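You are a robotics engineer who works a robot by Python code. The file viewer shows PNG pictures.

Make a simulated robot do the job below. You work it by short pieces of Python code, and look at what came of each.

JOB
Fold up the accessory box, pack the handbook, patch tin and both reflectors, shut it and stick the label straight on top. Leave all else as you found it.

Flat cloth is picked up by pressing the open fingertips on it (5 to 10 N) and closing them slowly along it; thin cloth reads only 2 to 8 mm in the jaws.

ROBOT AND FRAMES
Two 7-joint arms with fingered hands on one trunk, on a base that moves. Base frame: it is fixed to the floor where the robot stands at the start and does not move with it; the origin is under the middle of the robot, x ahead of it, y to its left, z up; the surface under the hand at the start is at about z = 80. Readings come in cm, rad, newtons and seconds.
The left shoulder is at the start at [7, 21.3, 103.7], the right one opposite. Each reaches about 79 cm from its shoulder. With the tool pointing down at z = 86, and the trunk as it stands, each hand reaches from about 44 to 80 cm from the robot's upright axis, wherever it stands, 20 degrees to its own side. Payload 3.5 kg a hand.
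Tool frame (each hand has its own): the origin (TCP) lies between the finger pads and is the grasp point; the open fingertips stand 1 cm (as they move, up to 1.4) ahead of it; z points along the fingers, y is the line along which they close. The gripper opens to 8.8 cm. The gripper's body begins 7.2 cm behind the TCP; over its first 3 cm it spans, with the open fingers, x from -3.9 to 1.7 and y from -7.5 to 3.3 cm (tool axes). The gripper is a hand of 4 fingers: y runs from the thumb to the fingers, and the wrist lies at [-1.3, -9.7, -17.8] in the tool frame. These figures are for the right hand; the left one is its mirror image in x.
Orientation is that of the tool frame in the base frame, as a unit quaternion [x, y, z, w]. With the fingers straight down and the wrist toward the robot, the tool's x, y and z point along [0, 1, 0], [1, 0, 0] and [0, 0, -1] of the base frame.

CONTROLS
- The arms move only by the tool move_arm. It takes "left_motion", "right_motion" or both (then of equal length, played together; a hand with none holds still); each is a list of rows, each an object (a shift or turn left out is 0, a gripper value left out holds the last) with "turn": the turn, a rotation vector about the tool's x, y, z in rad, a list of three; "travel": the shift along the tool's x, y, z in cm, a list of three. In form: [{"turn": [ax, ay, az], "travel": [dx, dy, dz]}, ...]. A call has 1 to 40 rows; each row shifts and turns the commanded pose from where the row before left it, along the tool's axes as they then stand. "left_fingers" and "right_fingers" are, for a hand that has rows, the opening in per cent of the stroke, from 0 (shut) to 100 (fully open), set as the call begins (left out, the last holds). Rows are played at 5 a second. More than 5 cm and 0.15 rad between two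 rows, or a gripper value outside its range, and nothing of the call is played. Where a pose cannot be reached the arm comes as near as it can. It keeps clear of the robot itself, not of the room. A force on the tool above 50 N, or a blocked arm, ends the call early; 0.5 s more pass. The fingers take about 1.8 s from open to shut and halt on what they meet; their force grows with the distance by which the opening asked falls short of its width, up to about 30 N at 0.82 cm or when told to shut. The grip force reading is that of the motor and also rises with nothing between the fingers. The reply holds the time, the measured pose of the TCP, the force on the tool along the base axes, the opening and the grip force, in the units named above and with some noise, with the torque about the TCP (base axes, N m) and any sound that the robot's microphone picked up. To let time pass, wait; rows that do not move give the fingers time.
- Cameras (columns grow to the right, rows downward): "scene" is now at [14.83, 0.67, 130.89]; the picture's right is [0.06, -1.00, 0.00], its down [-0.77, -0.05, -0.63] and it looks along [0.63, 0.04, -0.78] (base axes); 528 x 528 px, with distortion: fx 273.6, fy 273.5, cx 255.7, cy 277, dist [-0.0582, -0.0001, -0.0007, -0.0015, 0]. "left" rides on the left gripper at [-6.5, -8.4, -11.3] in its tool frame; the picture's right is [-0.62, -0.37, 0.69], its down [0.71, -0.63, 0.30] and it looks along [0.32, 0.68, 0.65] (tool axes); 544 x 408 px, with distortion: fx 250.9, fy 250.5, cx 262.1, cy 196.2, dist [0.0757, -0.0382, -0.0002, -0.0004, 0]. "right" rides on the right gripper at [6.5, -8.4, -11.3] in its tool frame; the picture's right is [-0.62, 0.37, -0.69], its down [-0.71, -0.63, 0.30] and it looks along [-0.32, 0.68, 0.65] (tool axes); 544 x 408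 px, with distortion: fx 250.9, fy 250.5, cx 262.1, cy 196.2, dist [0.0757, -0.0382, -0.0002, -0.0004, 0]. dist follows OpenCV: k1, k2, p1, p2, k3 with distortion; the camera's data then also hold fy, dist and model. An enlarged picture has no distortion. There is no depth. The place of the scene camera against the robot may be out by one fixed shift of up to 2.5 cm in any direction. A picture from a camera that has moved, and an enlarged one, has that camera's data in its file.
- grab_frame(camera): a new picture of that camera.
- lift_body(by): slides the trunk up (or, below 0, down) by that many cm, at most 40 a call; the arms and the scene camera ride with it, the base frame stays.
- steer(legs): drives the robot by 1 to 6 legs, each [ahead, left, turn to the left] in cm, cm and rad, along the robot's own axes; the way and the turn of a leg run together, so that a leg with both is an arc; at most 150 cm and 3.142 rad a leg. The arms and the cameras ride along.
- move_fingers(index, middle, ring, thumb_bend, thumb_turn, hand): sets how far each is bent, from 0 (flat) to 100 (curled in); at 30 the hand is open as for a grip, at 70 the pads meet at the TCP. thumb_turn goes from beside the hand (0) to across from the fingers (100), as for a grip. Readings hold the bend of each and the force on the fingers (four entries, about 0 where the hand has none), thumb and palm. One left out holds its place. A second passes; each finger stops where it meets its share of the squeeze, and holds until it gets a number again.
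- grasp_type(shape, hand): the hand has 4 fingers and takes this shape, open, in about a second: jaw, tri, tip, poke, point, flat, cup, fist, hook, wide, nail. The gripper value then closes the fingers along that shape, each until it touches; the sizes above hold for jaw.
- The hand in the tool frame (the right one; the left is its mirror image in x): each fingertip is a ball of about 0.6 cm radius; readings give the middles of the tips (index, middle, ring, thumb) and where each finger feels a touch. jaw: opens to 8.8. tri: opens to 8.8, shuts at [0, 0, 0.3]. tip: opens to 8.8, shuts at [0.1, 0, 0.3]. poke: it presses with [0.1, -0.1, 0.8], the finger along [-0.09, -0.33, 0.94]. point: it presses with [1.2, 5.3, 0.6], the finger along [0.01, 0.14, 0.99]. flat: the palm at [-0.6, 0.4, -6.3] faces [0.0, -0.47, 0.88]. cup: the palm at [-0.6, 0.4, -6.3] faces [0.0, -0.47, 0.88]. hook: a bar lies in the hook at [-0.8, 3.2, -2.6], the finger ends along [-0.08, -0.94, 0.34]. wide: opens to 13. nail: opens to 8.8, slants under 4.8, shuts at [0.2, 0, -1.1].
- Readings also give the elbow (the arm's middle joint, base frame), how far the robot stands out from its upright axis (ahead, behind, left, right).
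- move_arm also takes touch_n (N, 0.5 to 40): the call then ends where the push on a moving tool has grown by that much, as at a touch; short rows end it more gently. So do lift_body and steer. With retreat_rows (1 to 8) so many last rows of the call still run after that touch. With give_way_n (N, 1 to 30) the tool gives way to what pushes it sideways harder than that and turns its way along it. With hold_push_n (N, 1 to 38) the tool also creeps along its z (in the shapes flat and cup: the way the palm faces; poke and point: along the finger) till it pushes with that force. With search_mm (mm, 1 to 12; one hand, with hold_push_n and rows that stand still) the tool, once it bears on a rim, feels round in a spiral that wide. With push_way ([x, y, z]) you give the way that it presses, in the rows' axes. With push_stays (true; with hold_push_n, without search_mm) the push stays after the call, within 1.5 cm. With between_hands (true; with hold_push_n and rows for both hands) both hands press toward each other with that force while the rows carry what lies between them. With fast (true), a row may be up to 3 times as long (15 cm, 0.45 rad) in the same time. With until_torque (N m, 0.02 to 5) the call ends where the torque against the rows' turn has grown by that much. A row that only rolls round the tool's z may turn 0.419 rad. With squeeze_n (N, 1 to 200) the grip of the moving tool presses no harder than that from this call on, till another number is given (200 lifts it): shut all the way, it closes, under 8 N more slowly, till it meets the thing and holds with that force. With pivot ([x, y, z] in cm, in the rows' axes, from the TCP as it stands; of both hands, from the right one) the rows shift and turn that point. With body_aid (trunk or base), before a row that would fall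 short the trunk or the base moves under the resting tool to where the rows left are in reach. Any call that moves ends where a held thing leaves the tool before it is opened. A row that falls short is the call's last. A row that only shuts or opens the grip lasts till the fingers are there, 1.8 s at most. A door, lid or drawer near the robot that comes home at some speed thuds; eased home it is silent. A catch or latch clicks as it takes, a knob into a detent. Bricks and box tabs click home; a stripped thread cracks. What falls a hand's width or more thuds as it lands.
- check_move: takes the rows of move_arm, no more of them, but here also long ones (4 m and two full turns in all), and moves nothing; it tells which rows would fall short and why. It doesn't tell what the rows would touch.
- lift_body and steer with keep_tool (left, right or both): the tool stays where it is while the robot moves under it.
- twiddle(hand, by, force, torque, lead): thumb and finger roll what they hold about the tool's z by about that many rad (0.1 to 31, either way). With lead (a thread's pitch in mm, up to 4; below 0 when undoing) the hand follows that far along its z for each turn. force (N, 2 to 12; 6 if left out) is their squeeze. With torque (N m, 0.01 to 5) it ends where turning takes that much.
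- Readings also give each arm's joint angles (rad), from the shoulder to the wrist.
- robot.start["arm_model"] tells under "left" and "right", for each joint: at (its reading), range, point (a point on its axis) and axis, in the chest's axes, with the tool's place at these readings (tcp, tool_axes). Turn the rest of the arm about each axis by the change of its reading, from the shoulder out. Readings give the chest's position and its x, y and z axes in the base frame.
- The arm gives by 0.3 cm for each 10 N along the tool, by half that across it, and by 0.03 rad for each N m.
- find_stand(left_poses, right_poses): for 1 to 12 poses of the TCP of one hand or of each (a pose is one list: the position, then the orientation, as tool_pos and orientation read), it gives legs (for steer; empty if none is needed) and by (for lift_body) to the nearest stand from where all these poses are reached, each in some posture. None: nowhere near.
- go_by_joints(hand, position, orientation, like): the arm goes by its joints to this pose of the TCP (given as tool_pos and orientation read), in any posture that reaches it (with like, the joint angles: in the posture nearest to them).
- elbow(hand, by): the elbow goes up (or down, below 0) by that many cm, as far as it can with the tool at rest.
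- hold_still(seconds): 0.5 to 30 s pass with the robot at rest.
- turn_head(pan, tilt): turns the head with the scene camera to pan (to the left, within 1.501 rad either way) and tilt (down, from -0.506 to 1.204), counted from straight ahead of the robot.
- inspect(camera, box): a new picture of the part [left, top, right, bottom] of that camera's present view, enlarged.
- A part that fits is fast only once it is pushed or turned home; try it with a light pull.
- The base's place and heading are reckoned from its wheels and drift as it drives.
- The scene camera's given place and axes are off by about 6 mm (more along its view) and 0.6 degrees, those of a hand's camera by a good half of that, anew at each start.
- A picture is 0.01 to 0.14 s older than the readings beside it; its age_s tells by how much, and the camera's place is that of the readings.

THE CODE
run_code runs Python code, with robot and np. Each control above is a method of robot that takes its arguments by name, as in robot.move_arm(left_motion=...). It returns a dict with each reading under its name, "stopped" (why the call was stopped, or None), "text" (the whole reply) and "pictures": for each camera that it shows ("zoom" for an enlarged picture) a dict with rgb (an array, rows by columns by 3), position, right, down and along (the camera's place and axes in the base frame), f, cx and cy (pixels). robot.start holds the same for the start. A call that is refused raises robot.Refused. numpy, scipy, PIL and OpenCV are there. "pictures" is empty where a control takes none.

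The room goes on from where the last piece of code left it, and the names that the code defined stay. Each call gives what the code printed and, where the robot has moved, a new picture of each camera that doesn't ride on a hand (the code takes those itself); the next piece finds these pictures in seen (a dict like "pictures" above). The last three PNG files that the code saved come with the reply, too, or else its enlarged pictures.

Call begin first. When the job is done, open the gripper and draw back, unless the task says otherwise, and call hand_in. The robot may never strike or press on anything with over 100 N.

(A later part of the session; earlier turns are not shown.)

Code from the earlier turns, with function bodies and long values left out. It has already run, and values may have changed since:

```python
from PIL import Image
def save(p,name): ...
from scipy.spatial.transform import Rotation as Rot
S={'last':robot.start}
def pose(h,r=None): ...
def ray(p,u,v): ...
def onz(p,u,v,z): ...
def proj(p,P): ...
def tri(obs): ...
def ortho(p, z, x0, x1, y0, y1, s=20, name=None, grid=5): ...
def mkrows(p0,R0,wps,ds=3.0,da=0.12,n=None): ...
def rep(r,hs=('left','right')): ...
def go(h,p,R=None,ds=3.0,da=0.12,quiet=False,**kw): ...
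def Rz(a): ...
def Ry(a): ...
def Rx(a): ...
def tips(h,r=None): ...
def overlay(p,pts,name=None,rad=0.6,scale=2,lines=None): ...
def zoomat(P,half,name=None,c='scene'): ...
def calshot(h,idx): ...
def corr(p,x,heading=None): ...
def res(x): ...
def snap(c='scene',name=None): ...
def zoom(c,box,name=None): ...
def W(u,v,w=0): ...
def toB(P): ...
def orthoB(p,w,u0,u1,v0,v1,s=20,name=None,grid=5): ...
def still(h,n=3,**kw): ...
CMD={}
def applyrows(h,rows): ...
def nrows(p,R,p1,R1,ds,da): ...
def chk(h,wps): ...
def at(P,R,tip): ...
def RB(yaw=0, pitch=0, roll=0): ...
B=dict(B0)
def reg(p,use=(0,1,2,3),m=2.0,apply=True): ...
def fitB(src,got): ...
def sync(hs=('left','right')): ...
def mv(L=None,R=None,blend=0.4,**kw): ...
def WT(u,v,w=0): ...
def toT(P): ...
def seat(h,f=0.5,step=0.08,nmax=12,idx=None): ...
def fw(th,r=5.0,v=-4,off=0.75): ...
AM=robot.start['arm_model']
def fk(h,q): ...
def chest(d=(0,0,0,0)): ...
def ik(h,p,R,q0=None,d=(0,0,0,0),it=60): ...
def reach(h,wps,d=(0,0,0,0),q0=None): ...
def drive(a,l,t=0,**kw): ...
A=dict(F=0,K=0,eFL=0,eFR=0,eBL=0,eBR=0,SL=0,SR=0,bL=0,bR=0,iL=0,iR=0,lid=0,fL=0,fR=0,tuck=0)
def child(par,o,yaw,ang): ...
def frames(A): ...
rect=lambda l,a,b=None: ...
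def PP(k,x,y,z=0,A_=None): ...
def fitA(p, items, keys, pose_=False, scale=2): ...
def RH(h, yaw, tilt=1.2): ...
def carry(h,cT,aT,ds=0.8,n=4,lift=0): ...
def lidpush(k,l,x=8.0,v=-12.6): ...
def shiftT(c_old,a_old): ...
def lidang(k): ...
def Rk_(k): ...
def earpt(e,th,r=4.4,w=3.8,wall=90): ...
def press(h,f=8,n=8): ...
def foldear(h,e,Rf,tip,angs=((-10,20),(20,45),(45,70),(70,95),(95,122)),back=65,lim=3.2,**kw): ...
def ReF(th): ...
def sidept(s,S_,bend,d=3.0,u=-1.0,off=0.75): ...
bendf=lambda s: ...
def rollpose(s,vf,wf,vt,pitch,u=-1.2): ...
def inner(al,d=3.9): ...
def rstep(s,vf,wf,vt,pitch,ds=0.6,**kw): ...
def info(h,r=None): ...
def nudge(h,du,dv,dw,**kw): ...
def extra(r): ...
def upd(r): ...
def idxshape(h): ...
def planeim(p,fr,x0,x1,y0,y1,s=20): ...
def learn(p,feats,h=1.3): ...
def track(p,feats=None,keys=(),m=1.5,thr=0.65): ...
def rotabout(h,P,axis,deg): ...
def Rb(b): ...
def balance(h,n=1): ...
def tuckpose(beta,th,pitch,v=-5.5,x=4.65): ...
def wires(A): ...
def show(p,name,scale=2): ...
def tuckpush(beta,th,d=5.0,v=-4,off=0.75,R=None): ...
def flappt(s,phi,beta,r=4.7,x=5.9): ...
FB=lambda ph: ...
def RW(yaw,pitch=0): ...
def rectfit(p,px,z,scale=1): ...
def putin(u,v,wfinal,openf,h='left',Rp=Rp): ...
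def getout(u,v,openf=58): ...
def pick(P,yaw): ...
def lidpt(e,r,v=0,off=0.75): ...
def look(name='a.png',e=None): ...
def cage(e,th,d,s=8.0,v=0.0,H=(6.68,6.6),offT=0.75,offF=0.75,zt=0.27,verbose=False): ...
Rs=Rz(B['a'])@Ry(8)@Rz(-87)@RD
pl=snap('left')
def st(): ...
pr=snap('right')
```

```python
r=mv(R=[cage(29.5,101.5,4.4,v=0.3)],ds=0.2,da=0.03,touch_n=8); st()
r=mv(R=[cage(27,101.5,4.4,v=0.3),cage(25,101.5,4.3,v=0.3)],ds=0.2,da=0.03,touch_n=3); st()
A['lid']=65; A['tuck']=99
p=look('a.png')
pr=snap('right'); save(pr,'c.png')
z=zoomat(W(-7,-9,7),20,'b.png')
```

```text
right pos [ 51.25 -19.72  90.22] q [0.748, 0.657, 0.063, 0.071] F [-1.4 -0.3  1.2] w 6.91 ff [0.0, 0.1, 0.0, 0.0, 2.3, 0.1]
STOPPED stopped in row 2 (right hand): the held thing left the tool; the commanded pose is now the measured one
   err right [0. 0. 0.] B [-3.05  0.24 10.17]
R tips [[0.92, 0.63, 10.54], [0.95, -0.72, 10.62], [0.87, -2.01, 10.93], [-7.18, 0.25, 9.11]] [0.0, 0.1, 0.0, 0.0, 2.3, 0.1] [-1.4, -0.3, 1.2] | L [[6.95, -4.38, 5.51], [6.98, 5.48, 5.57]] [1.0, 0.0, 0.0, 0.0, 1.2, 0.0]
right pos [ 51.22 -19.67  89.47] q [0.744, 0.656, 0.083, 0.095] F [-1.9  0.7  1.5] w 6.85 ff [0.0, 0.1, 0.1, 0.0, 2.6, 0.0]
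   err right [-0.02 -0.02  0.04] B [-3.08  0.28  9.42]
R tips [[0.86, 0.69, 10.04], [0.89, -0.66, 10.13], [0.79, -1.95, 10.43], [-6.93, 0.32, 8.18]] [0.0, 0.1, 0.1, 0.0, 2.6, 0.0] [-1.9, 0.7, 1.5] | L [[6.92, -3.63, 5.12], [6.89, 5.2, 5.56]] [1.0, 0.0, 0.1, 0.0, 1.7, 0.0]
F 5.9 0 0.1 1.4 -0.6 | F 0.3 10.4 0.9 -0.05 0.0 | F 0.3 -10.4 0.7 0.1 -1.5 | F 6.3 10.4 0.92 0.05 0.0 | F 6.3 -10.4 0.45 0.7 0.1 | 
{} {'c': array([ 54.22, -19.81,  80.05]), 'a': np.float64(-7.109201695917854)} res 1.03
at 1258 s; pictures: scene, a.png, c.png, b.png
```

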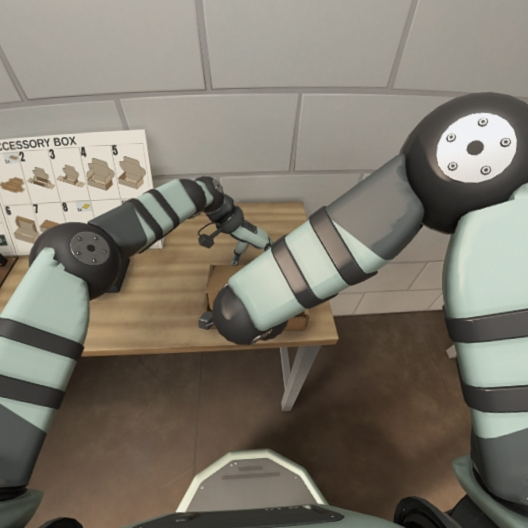

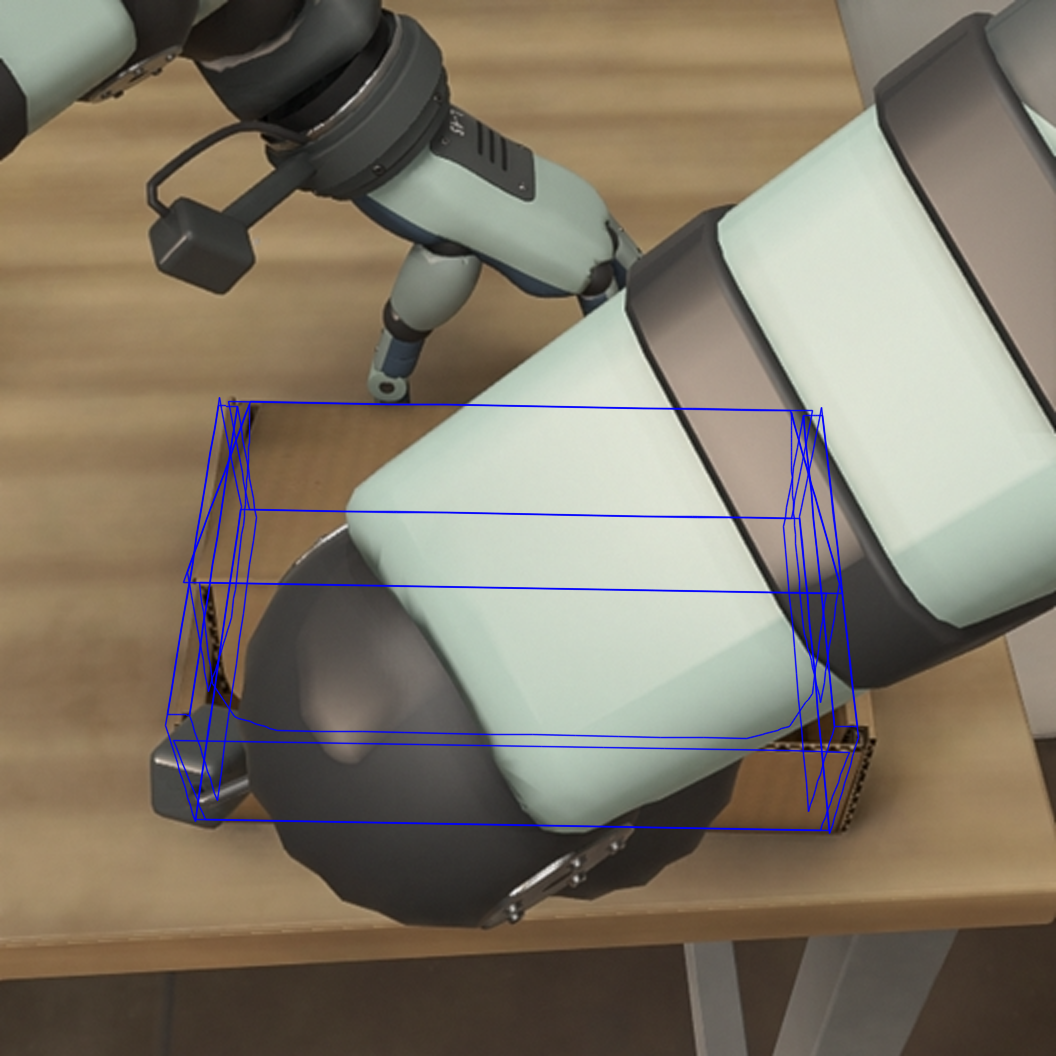

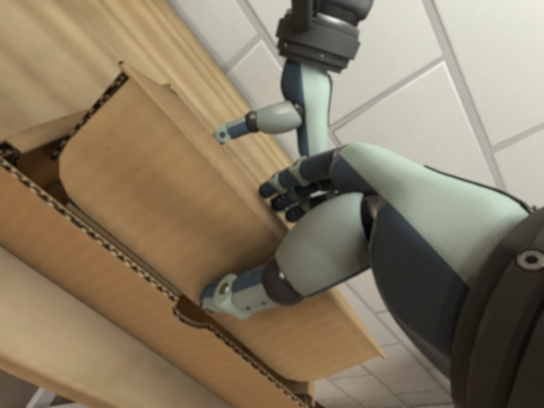

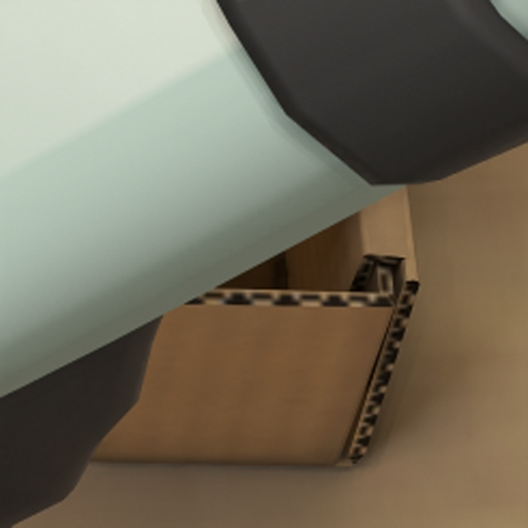

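```python
B['c']=np.array([54.24,-20.34,80.05]); B['a']=-7.27
zr=zoom('right',[0,50,260,350]); show(zr,'a.png')
pl=snap('left'); show(pl,'b.png')
zs=zoomat(W(-3,9,9),24); show(zs,'c.png')
```

```text
at 1262 s; pictures: a.png, b.png, c.png
```

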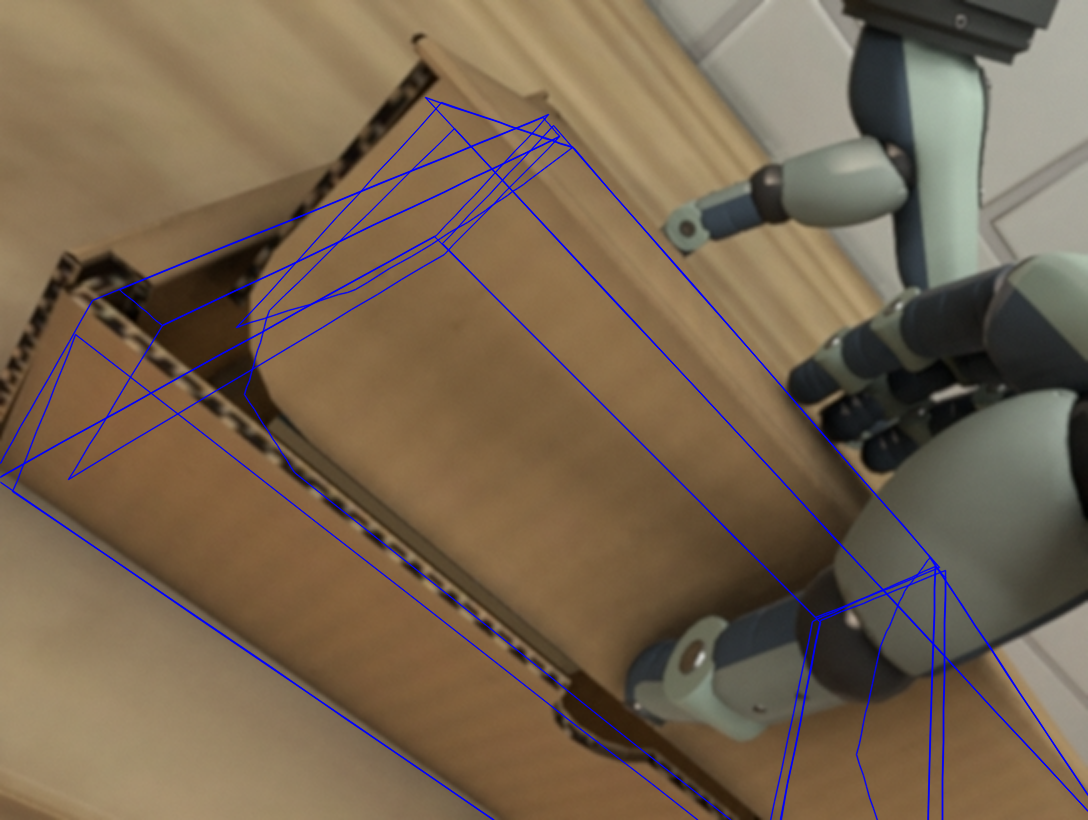

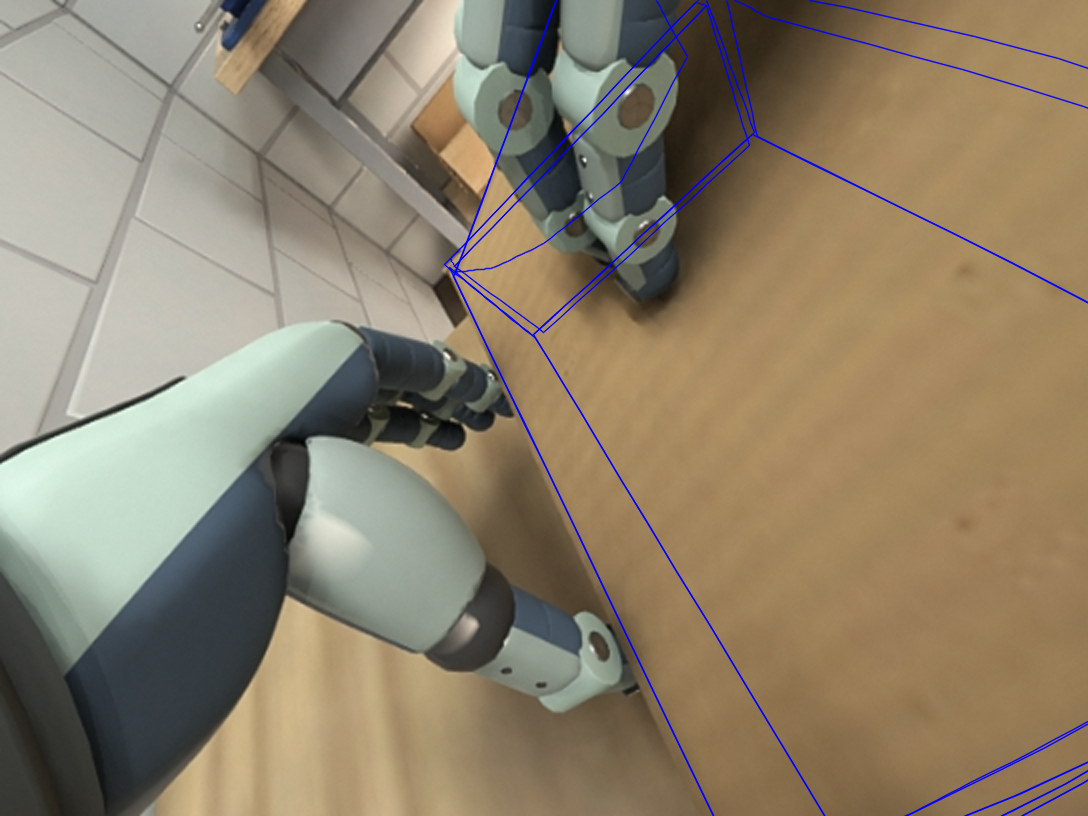

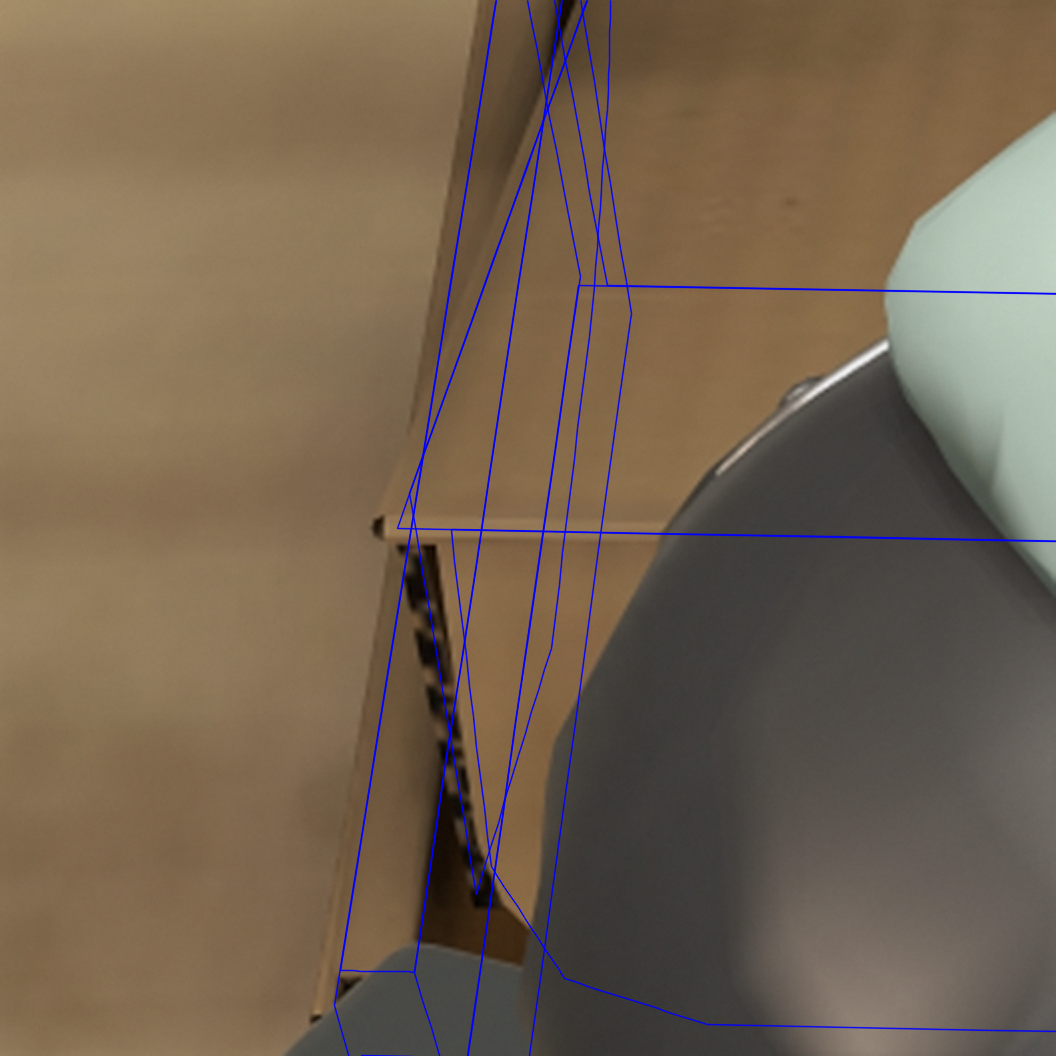

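```python
r=mv(R=[cage(22,100,4.0,v=0.3)],ds=0.2,da=0.03,touch_n=4); st()
FT8=np.array([-0.84,3.97,0.3])
def onlid(e,rr,pit,v=-0.54): return at(lidpt(e,rr,v),RB(0,pit),FT8)
if not r['stopped'] or 'left the tool' in r['stopped']:
    r=mv(R=[onlid(20,6.9,10),onlid(17,7.0,2)],ds=0.3,da=0.04,touch_n=6); st()
A['lid']=72; A['tuck']=96
p=zoomat(W(0,0,8),80); show(p,'a.png')
pr=snap('right'); save(pr,'c.png')
```

```text
right pos [ 51.27 -19.65  89.04] q [0.744, 0.655, 0.086, 0.097] F [-2.6 -0.3  1.4] w 7.01 ff [0.3, 0.3, 0.0, 0.1, 2.5, 0.1]
   err right [ 0.14 -0.01 -0.03] B [-3.03  0.31  8.99]
R tips [[0.93, 0.77, 9.77], [0.93, -0.64, 9.72], [0.83, -1.93, 10.03], [-6.97, 0.29, 7.55]] [0.3, 0.3, 0.0, 0.1, 2.5, 0.1] [-2.6, -0.3, 1.4] | L [[6.88, -3.53, 5.11], [6.84, 5.31, 5.6]] [0.8, 0.0, 0.0, 0.0, 1.7, 0.0]
right pos [ 50.76 -19.55  89.74] q [0.75, 0.661, 0.013, 0.016] F [ 1.5 -1.1  4.3] w 6.82 ff [0.7, 3.7, 0.0, 0.1, 0.0, 0.0]
   err right [0.22 0.01 0.16] B [-3.55  0.34  9.69]
R tips [[0.31, 0.88, 9.58], [0.56, -0.58, 9.45], [0.45, -1.89, 9.87], [-7.5, 0.31, 9.27]] [0.7, 3.7, 0.0, 0.1, 0.0, 0.0] [1.5, -1.1, 4.3] | L [[6.91, -4.47, 5.37], [6.69, 5.2, 5.54]] [0.1, 0.0, 0.1, 0.0, 0.0, 0.0]
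at 1267 s; pictures: scene, a.png, c.png
```

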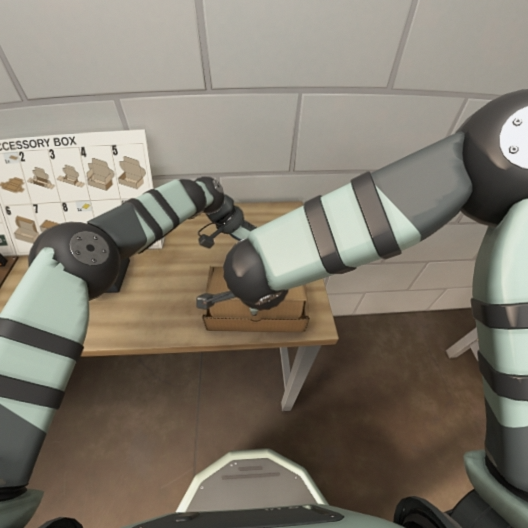

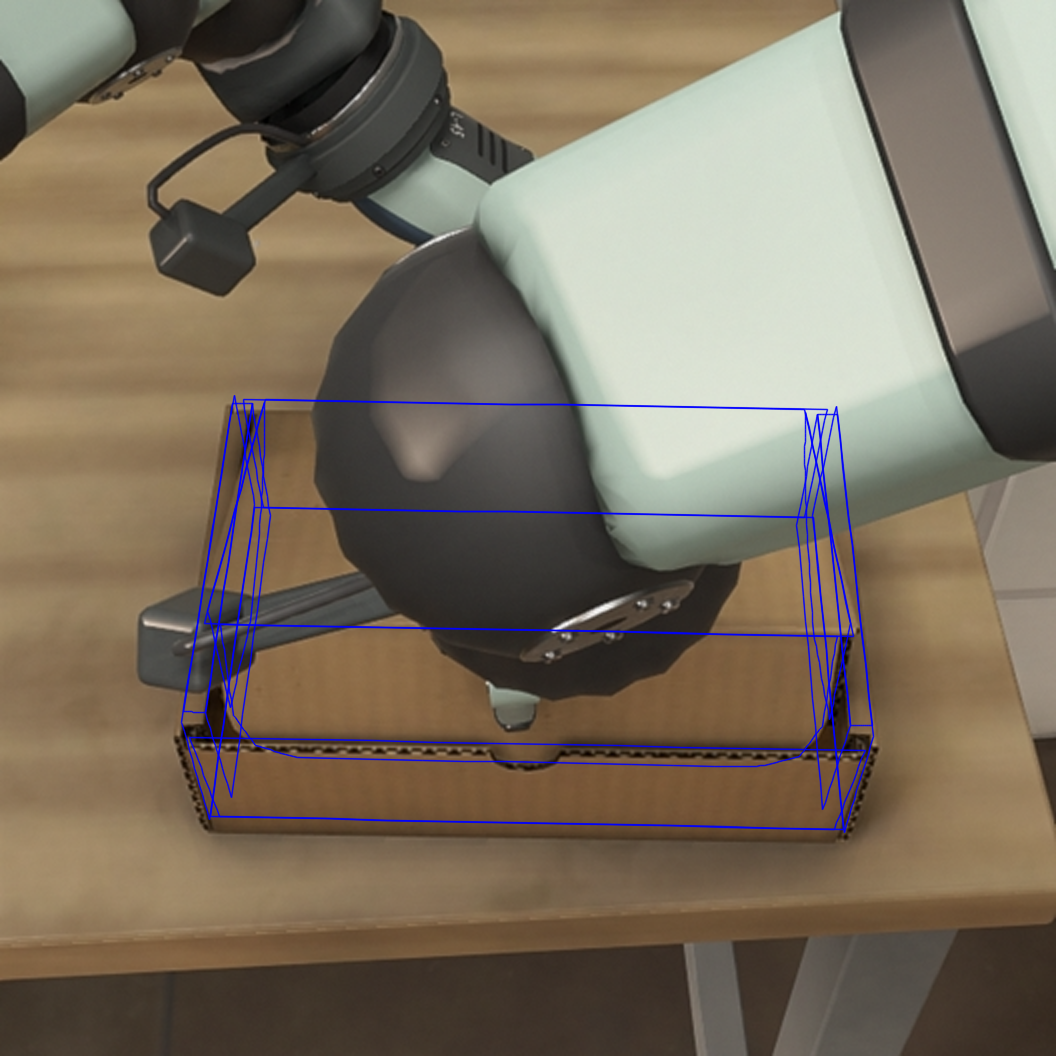

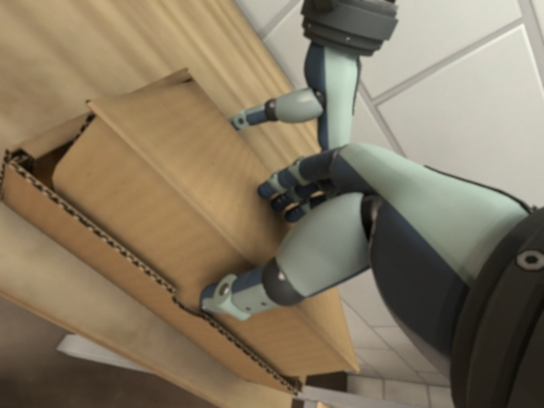

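```python
B['c']=W(-0.35,0,0)
r=mv(R=[onlid(12,7.0,4),onlid(6,7.3,5)],ds=0.3,da=0.04,touch_n=6); st()
A['lid']=82; A['tuck']=92
p=zoomat(W(0,0,8),80); show(p,'a.png')
pr=snap('right'); save(pr,'c.png')
```

```text
right pos [ 49.63 -19.51  88.27] q [0.749, 0.661, 0.031, 0.033] F [ 0.1 -0.2  3.3] w 6.88 ff [0.1, 3.6, 0.0, 0.0, 0.0, 0.0]
   err right [ 0.15 -0.08  0.16] B [-4.33  0.24  8.22]
R tips [[-0.27, 0.74, 8.17], [-0.33, -0.71, 8.28], [-0.34, -1.99, 8.59], [-8.38, 0.25, 7.57]] [0.1, 3.6, 0.0, 0.0, 0.0, 0.0] [0.1, -0.2, 3.3] | L [[7.28, -4.46, 5.33], [7.38, 5.49, 5.47]] [0.0, 0.0, 0.0, 0.1, 0.1, 0.0]
at 1269 s; pictures: scene, a.png, c.png
```

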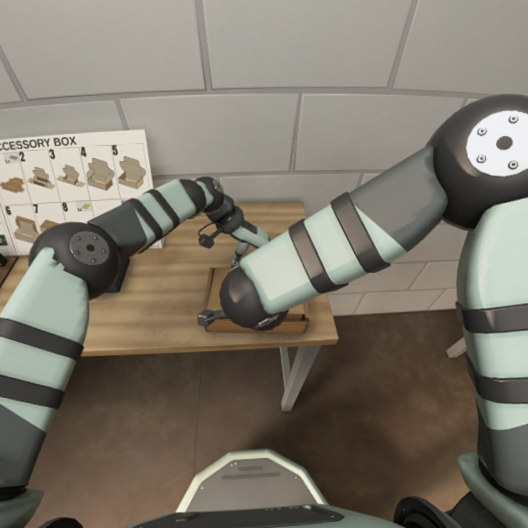

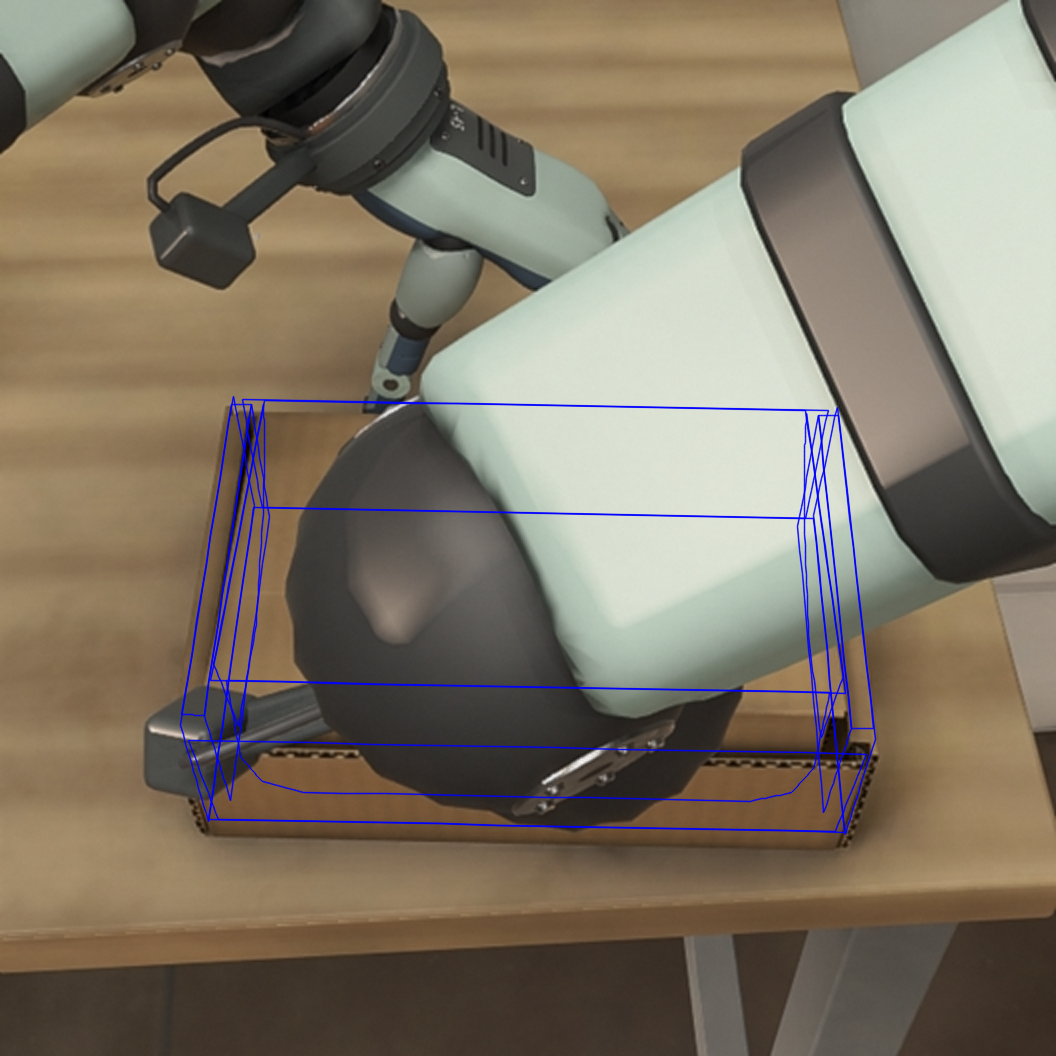

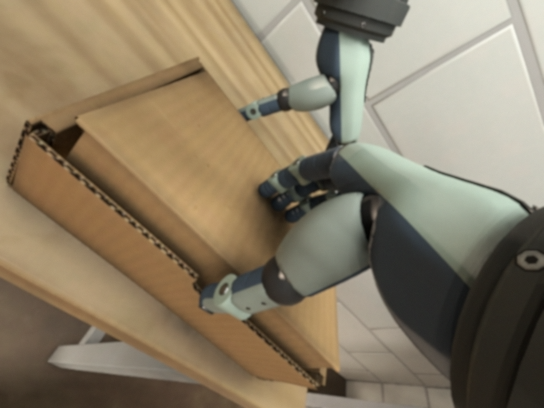

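```python
B['c']=W(-0.55,0,0)
f0=toB(tips('right')[1]); print(f0)
r=mv(R=[at(W(f0[0],-0.6,7.7),RB(0,0),FT8),at(W(f0[0],-0.6,7.2),RB(0,-3),FT8)],ds=0.2,da=0.03,touch_n=5); st()
A['lid']=90; A['tuck']=86
p=zoomat(W(0,0,8),80); show(p,'a.png')
pr=snap('right'); save(pr,'c.png')
pl=snap('left'); save(pl,'b.png')
```

```text
[ 0.22 -0.71  8.28]
right pos [ 49.72 -19.43  87.8 ] q [0.749, 0.662, -0.018, -0.018] F [-0.6  0.1  2.7] w 6.82 ff [0.1, 2.6, 0.0, 0.0, 0.0, 0.0]
   err right [0.05 0.09 0.04] B [-3.7   0.33  7.75]
R tips [[0.31, 0.83, 7.12], [0.19, -0.6, 7.26], [0.31, -1.89, 7.56], [-7.8, 0.33, 7.68]] [0.1, 2.6, 0.0, 0.0, 0.0, 0.0] [-0.6, 0.1, 2.7] | L [[7.83, -4.45, 5.33], [7.93, 5.5, 5.47]] [0.1, 0.0, 0.0, 0.0, 0.0, 0.0]
at 1270 s; pictures: scene, a.png, c.png, b.png
```

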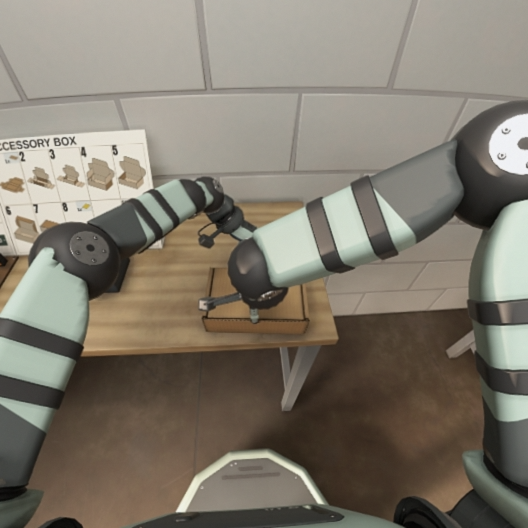

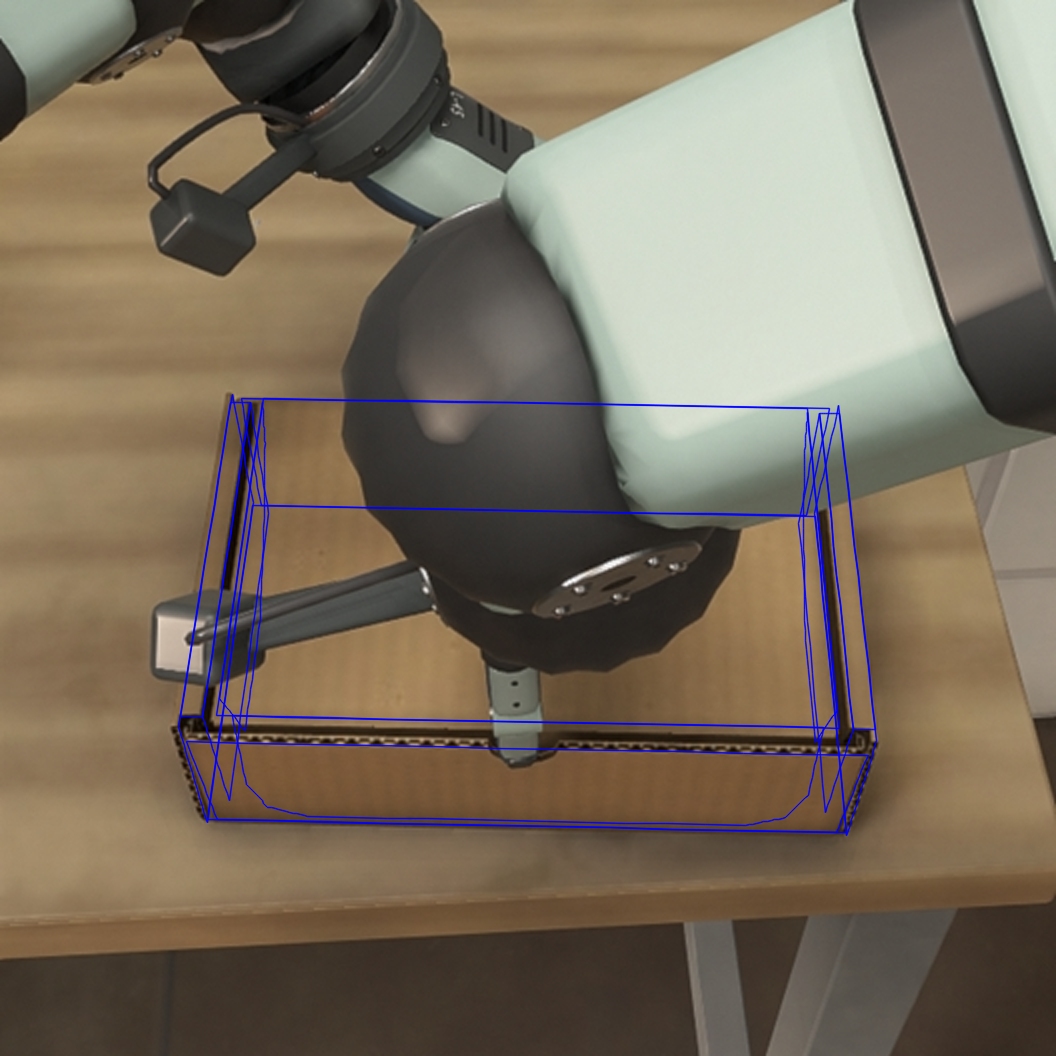

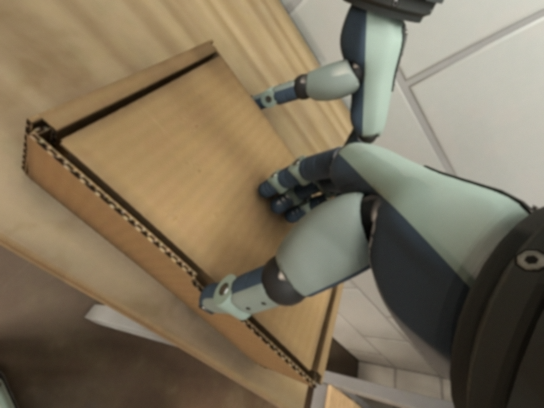

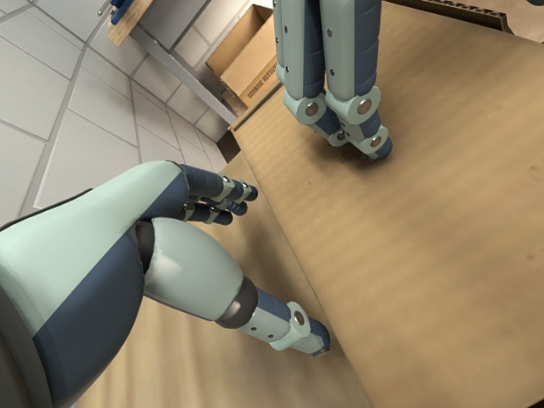

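```python
r=mv(R=[(CMD['right'][0]+[0,0,-0.5],None)],ds=0.1,touch_n=5,blend=0); st()
r=upd(robot.hold_still(seconds=1)); print(r['right_mean force'])
for i in range(6):
    r=mv(R=[(CMD['right'][0]+[0,0,0.2],None)],ds=0.1,quiet=True,blend=0); print(toB(tips('right')[1]).round(2),r['right_finger forces'][:3])
pr=snap('right'); save(pr,'c.png')
pl=snap('left'); save(pl,'b.png')
```

```text
right pos [ 49.79 -19.65  87.69] q [0.749, 0.662, -0.016, -0.014] F [-0.2 -0.5  2.8] w 6.89 ff [0.0, 3.4, 0.0, 0.0, 0.1, 0.0]
STOPPED stopped in row 5 (right hand): the force on the tool changed by as much as was asked; the commanded pose now lies on the row's line, as far along as the tool got
   err right [0. 0. 0.] B [-3.6   0.12  7.64]
R tips [[0.42, 0.62, 7.05], [0.44, -0.76, 7.02], [0.4, -2.1, 7.49], [-7.7, 0.13, 7.53]] [0.0, 3.4, 0.0, 0.0, 0.1, 0.0] [-0.2, -0.5, 2.8] | L [[7.8, -4.47, 5.34], [7.9, 5.47, 5.48]] [0.0, 0.0, 0.0, 0.1, 0.0, 0.0]
[-1.29, 0.31, 3.08]
[ 0.35 -0.75  7.19] [0.1, 0.1, 0.1]
[ 0.3  -0.79  7.45] [0.1, 0.1, 0.1]
[ 0.17 -0.78  7.64] [0.0, 0.1, 0.1]
[ 0.39 -0.68  7.93] [0.1, 0.0, 0.0]
[ 0.34 -0.57  8.07] [0.0, 0.0, 0.1]
[ 0.43 -0.63  8.24] [0.0, 0.0, 0.0]
at 1278 s; pictures: scene, c.png, b.png
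```

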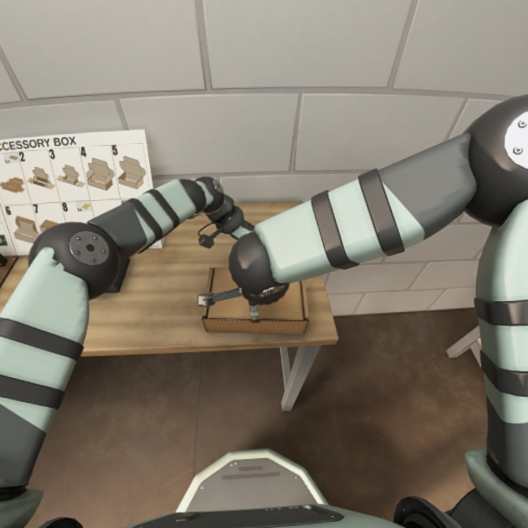

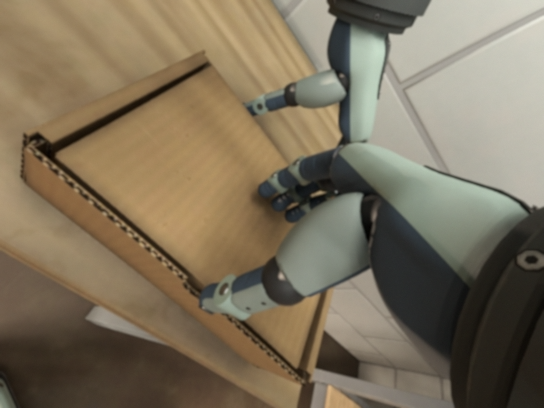

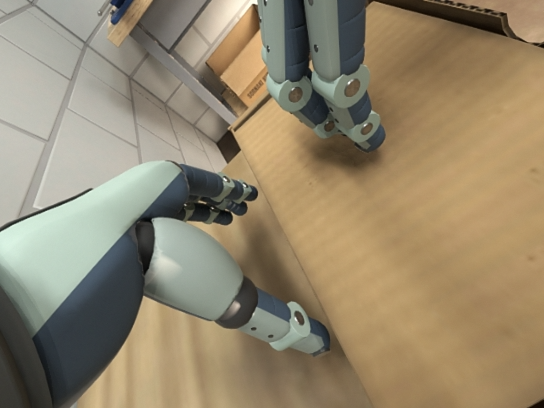

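```python
r=mv(R=[(W(-4,0,16),RB(0,0)),([42,-40,100],RW(20))],ds=3)
r=mv(L=[(W(9.5,0.5,6),Rs),(W(9.5,1,13),Rs),(W(-4,20,13),RB(-70,20))],ds=2.5)
A['lid']=91.5; A['tuck']=86
p=look('a.png'); pref=p; tref=S['last'].get('time')
print([k for k in S['last'] if 'left' not in k and 'right' not in k])
pl=snap('left'); save(pl,'b.png')
```

```text
right pos [ 42.02 -40.01  99.93] q [0.574, 0.819, 0.001, -0.006] F [-0.6 -0.6  1.1] w 6.88 ff [0.0, 0.0, 0.0, 0.1, 0.1, 0.0]
   err right [ 0.02 -0.01 -0.07] B [ -8.73 -21.06  19.88]
left pos [51.91 -0.02 93.01] q [0.979, 0.109, 0.017, 0.173] F [ 0.2 -0.5  0.7] w 8.29 ff [0.1, 0.0, 0.0, 0.1, 0.0, 0.0]
   err left [-0.   -0.14 -0.04] B [-3.98 19.86 12.96]
F 5.9 0 0.61 0.25 0.0 | F 0.3 10.4 0.92 0.1 -0.05 | F 0.3 -10.4 0.99 0.3 0.05 | F 6.3 10.4 0.91 0.2 -0.05 | F 6.3 -10.4 0.9 0.35 0.05 | 
{} {'c': array([ 53.45, -20.25,  80.05]), 'a': np.float64(-7.478269830163994)} res 0.02
['stopped', 'text', 'time_s', 'robot x, y, heading', 'stands out', 'chest position', 'chest axes', 'head pan, tilt', 'pictures']
at 1285 s; pictures: scene, a.png, b.png
```

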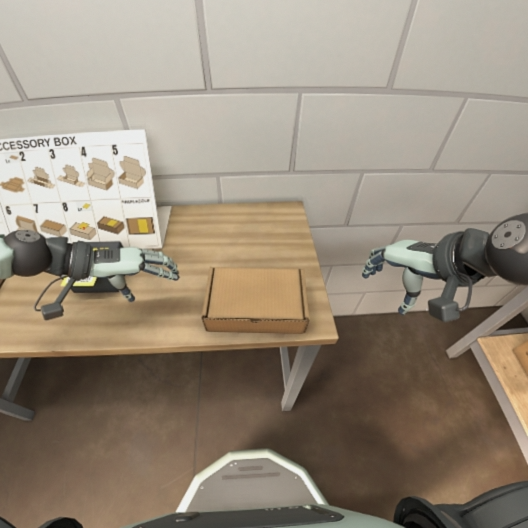

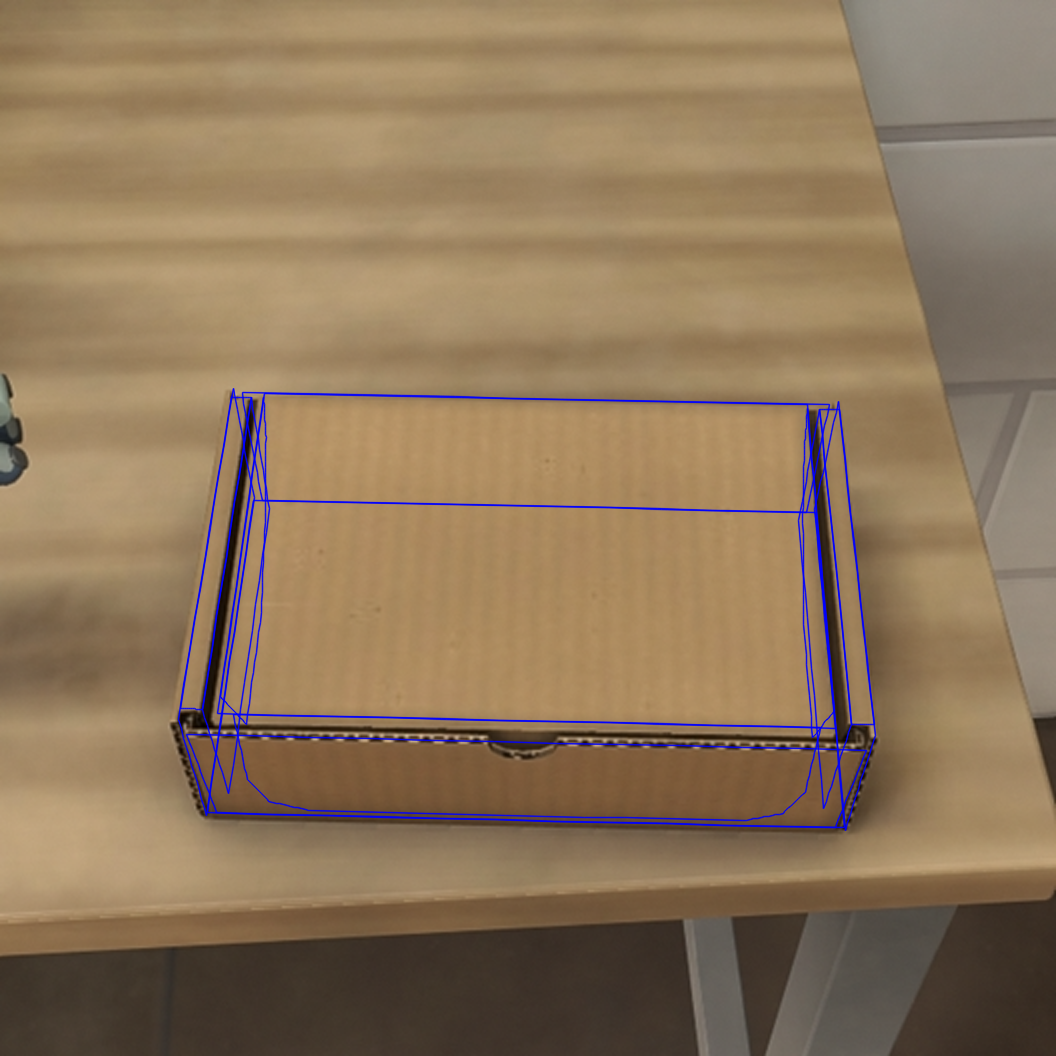

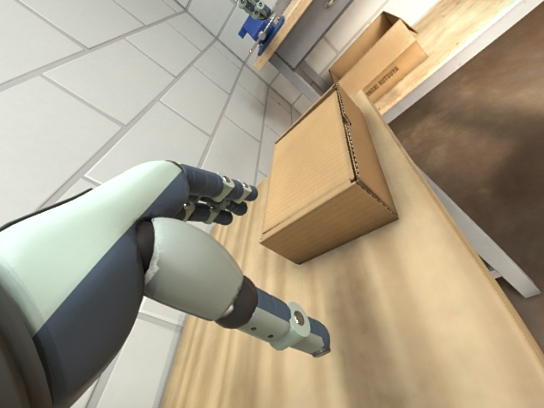

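```python
za=zoom('left',[250,90,410,210])
r=upd(robot.hold_still(seconds=20))
zb=zoom('left',[250,90,410,210])
Image.fromarray(np.vstack([za['rgb'],zb['rgb']]).astype(np.uint8)).save('a.png')
print(r['stands out'])
```

```text
[51.5, 26.5, 53.8, 55.1]
at 1305 s; pictures: scene, a.png
```

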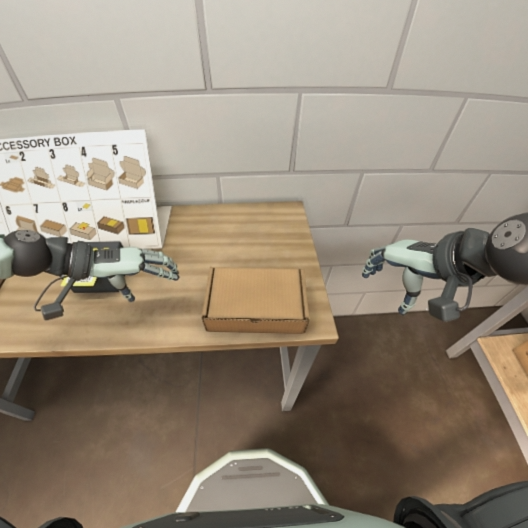

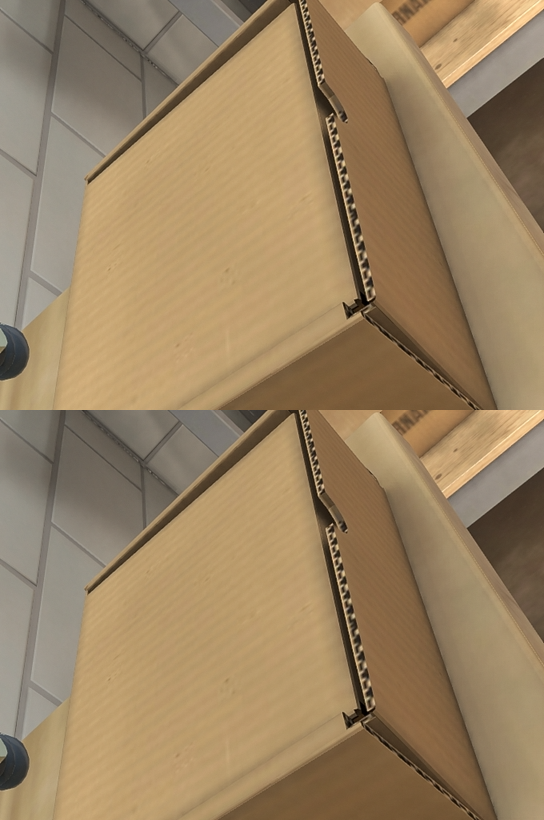

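```python
def P7(P,R): return [*map(float,P),*map(float,Rot.from_matrix(R).as_quat())]
for name,Rg in (('p65',RW(-5,65)),('p75',RW(-5,75)),('flip90',RW(-5,90)@Rz(180)),('flip80',RW(-5,80)@Rz(180))):
    ps=[P7([59.5,19.7,87.45],Rg),P7([50,20.5,87.45],Rg),P7([47,20.8,93],Rg)]
    for h in ('left','right'):
        r=robot.find_stand(**{h+'_poses':ps}); print(name,h,r['text'][:300])
print(S['last']['chest position'],S['last']['left_joint angles'],AM['left']['range'])
```

```text
p65 left legs: []
by: 0.0
p65 right legs: [[-7.5, 30.0, 0.0]]
by: -20.0
p75 left legs: []
by: 0.0
p75 right legs: [[0.0, 22.5, 0.0]]
by: -40.0
flip90 left legs: []
by: 10.0
flip90 right legs: [[-7.5, 37.5, 0.0]]
by: 0.0
flip80 left legs: []
by: 0.0
flip80 right legs: [[0.0, 37.5, 0.0]]
by: 0.0
[4.13, -14.36, 109.29] [2.255, 1.054, 0.663, 1.911, 0.178, -0.571, -1.7] [[-1.15192, 2.96706], [-0.40143, 2.56563], [-2.56563, 2.56563], [0.03491, 2.51327], [-1.46608, 1.46608], [-2.00713, 2.00713], [-3.00197, 3.00197]]
at 1305 s; pictures: scene
```

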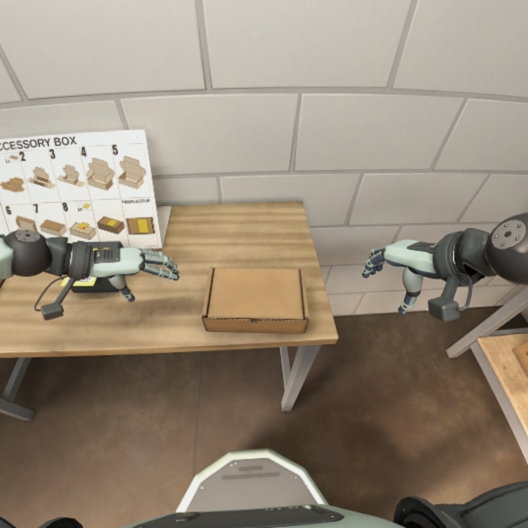

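```python
r=mv(L=[([46,8,97],RW(-25,25))],ds=3)
drive(-10.5,-5)
r=upd(robot.turn_head(pan=0.35,tilt=0.72))
Pq=np.array([44,18,97.])
print(pose('left')[0],S['last']['left_joint angles'])
for sg in (-1,1):
    wl=[(Pq,RW(-5,55))]+[(Pq,RW(-5,55+k*8)@Rz(sg*45*k)) for k in (1,2,3,4)]+[([52,20.3,87.5],RW(-5,88)@Rz(180)),([59.5,19.7,87.5],RW(-5,88)@Rz(180))]
    print(sg,chk('left',wl)); print(reach('left',wl))
```

```text
left pos [46.92  7.25 96.72] q [0.849, 0.483, 0.105, 0.183] F [ 0.2  1.  -0.3] w 8.29 ff [0.0, 0.1, 0.1, 0.0, 0.0, 0.0]
  > left hand out of reach, approached as far as the arm can: row 8 (row 8: joint 4 at its end (1 is at the shoulder); short by 1.2 cm and 0.105 rad)
   err left [0. 0. 0.] B [-10.05  26.41  16.67]
base [-6.82, -18.72, -0.049] None
[36.18  2.99 96.8 ] [2.705, 1.738, 0.752, 2.513, 0.866, 0.215, -1.269]
-1 left hand would fall short: row 3, 4, 5, 6, 7 (row 3: joint 3, 5 at its end (1 is at the shoulder); short by 0.2 cm and 0.332 rad; another posture of the arm reaches the last pose; with body_aid the robot looks for a place from which the rows are in reach)
left fingertips at the last pose, as now bent (base frame): [[59.5, 20.0, 82.5], [59.6, 18.5, 82.4], [59.1, 17.2, 82.4], [59.7, 19.5, 92.4]]
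([0.0, 0.0, 0.8, 5.4, 16.1, 7.3, 0.0], array([ 2.17,  0.68, -0.01,  1.55, -0.22,  0.18,  2.42]))
1 left hand would fall short: row 4, 5, 6, 7 (row 4: joint 2, 7 at its end (1 is at the shoulder); short by 0.2 cm and 0.279 rad; another posture of the arm reaches the last pose; with body_aid the robot looks for a place from which the rows are in reach)
left fingertips at the last pose, as now bent (base frame): [[59.5, 20.0, 82.5], [59.6, 18.5, 82.4], [59.1, 17.2, 82.4], [59.7, 19.5, 92.4]]
([0.0, 0.0, 0.0, 7.3, 19.8, 18.7, 18.4], array([-1.07,  2.47,  2.56,  0.73, -1.18, -0.47, -2.93]))
at 1310 s; pictures: scene
```

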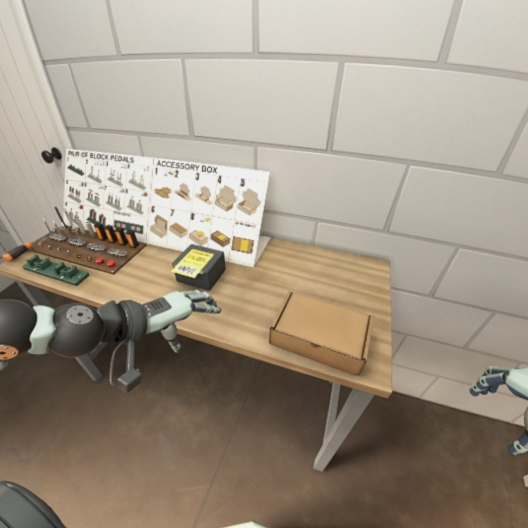

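```python
upd(robot.grasp_type(shape='tri',hand='left'))
RG=RW(-5,88)@Rz(180)
Pq=np.array([40,19,97.])
q,e=ik('left',Pq,RG,np.array([2.17,0.68,-0.01,1.55,-0.22,0.18,2.42])); print(q,e)
r=upd(robot.go_by_joints(hand='left',position=Pq.tolist(),orientation=Rot.from_matrix(RG).as_quat().tolist(),like=q.tolist())); sync(); rep(r,['left']); print(r['left_joint angles'],r['left_elbow'])
print(chk('left',[([50,20.5,87.5],RG),([59.5,19.7,87.5],RG),([46,21,90],RG),([44,0,93],RG),(W(-4.5,0,10),RB(0,75)@Rz(180))]))
pl=snap('left','a.png')
```

```text
[ 2.78  0.39 -0.83  2.36 -0.74  0.3   2.19] 0.00325041207854183
left pos [39.94 18.93 96.97] q [-0.484, 0.532, -0.513, 0.468] F [-0.2  0.3 -0.5] w 8.23 ff [0.0, 0.1, 0.0, 0.0, 0.0, 0.1]
[2.756, 0.368, -0.864, 2.368, -0.787, 0.291, 2.183] [13.36, 14.0, 133.35]
left hand would fall short: row 4, 5 (row 4: joint 7 at its end (1 is at the shoulder); short by 0.7 cm and 0.0 rad; another posture of the arm reaches the last pose; with body_aid the robot looks for a place from which the rows are in reach)
left fingertips at the last pose, as now bent (base frame): [[48.1, -18.8, 85.4], [48.0, -20.2, 85.2], [44.4, -21.1, 91.9], [50.3, -19.7, 94.9]]
at 1316 s; pictures: scene, a.png
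```

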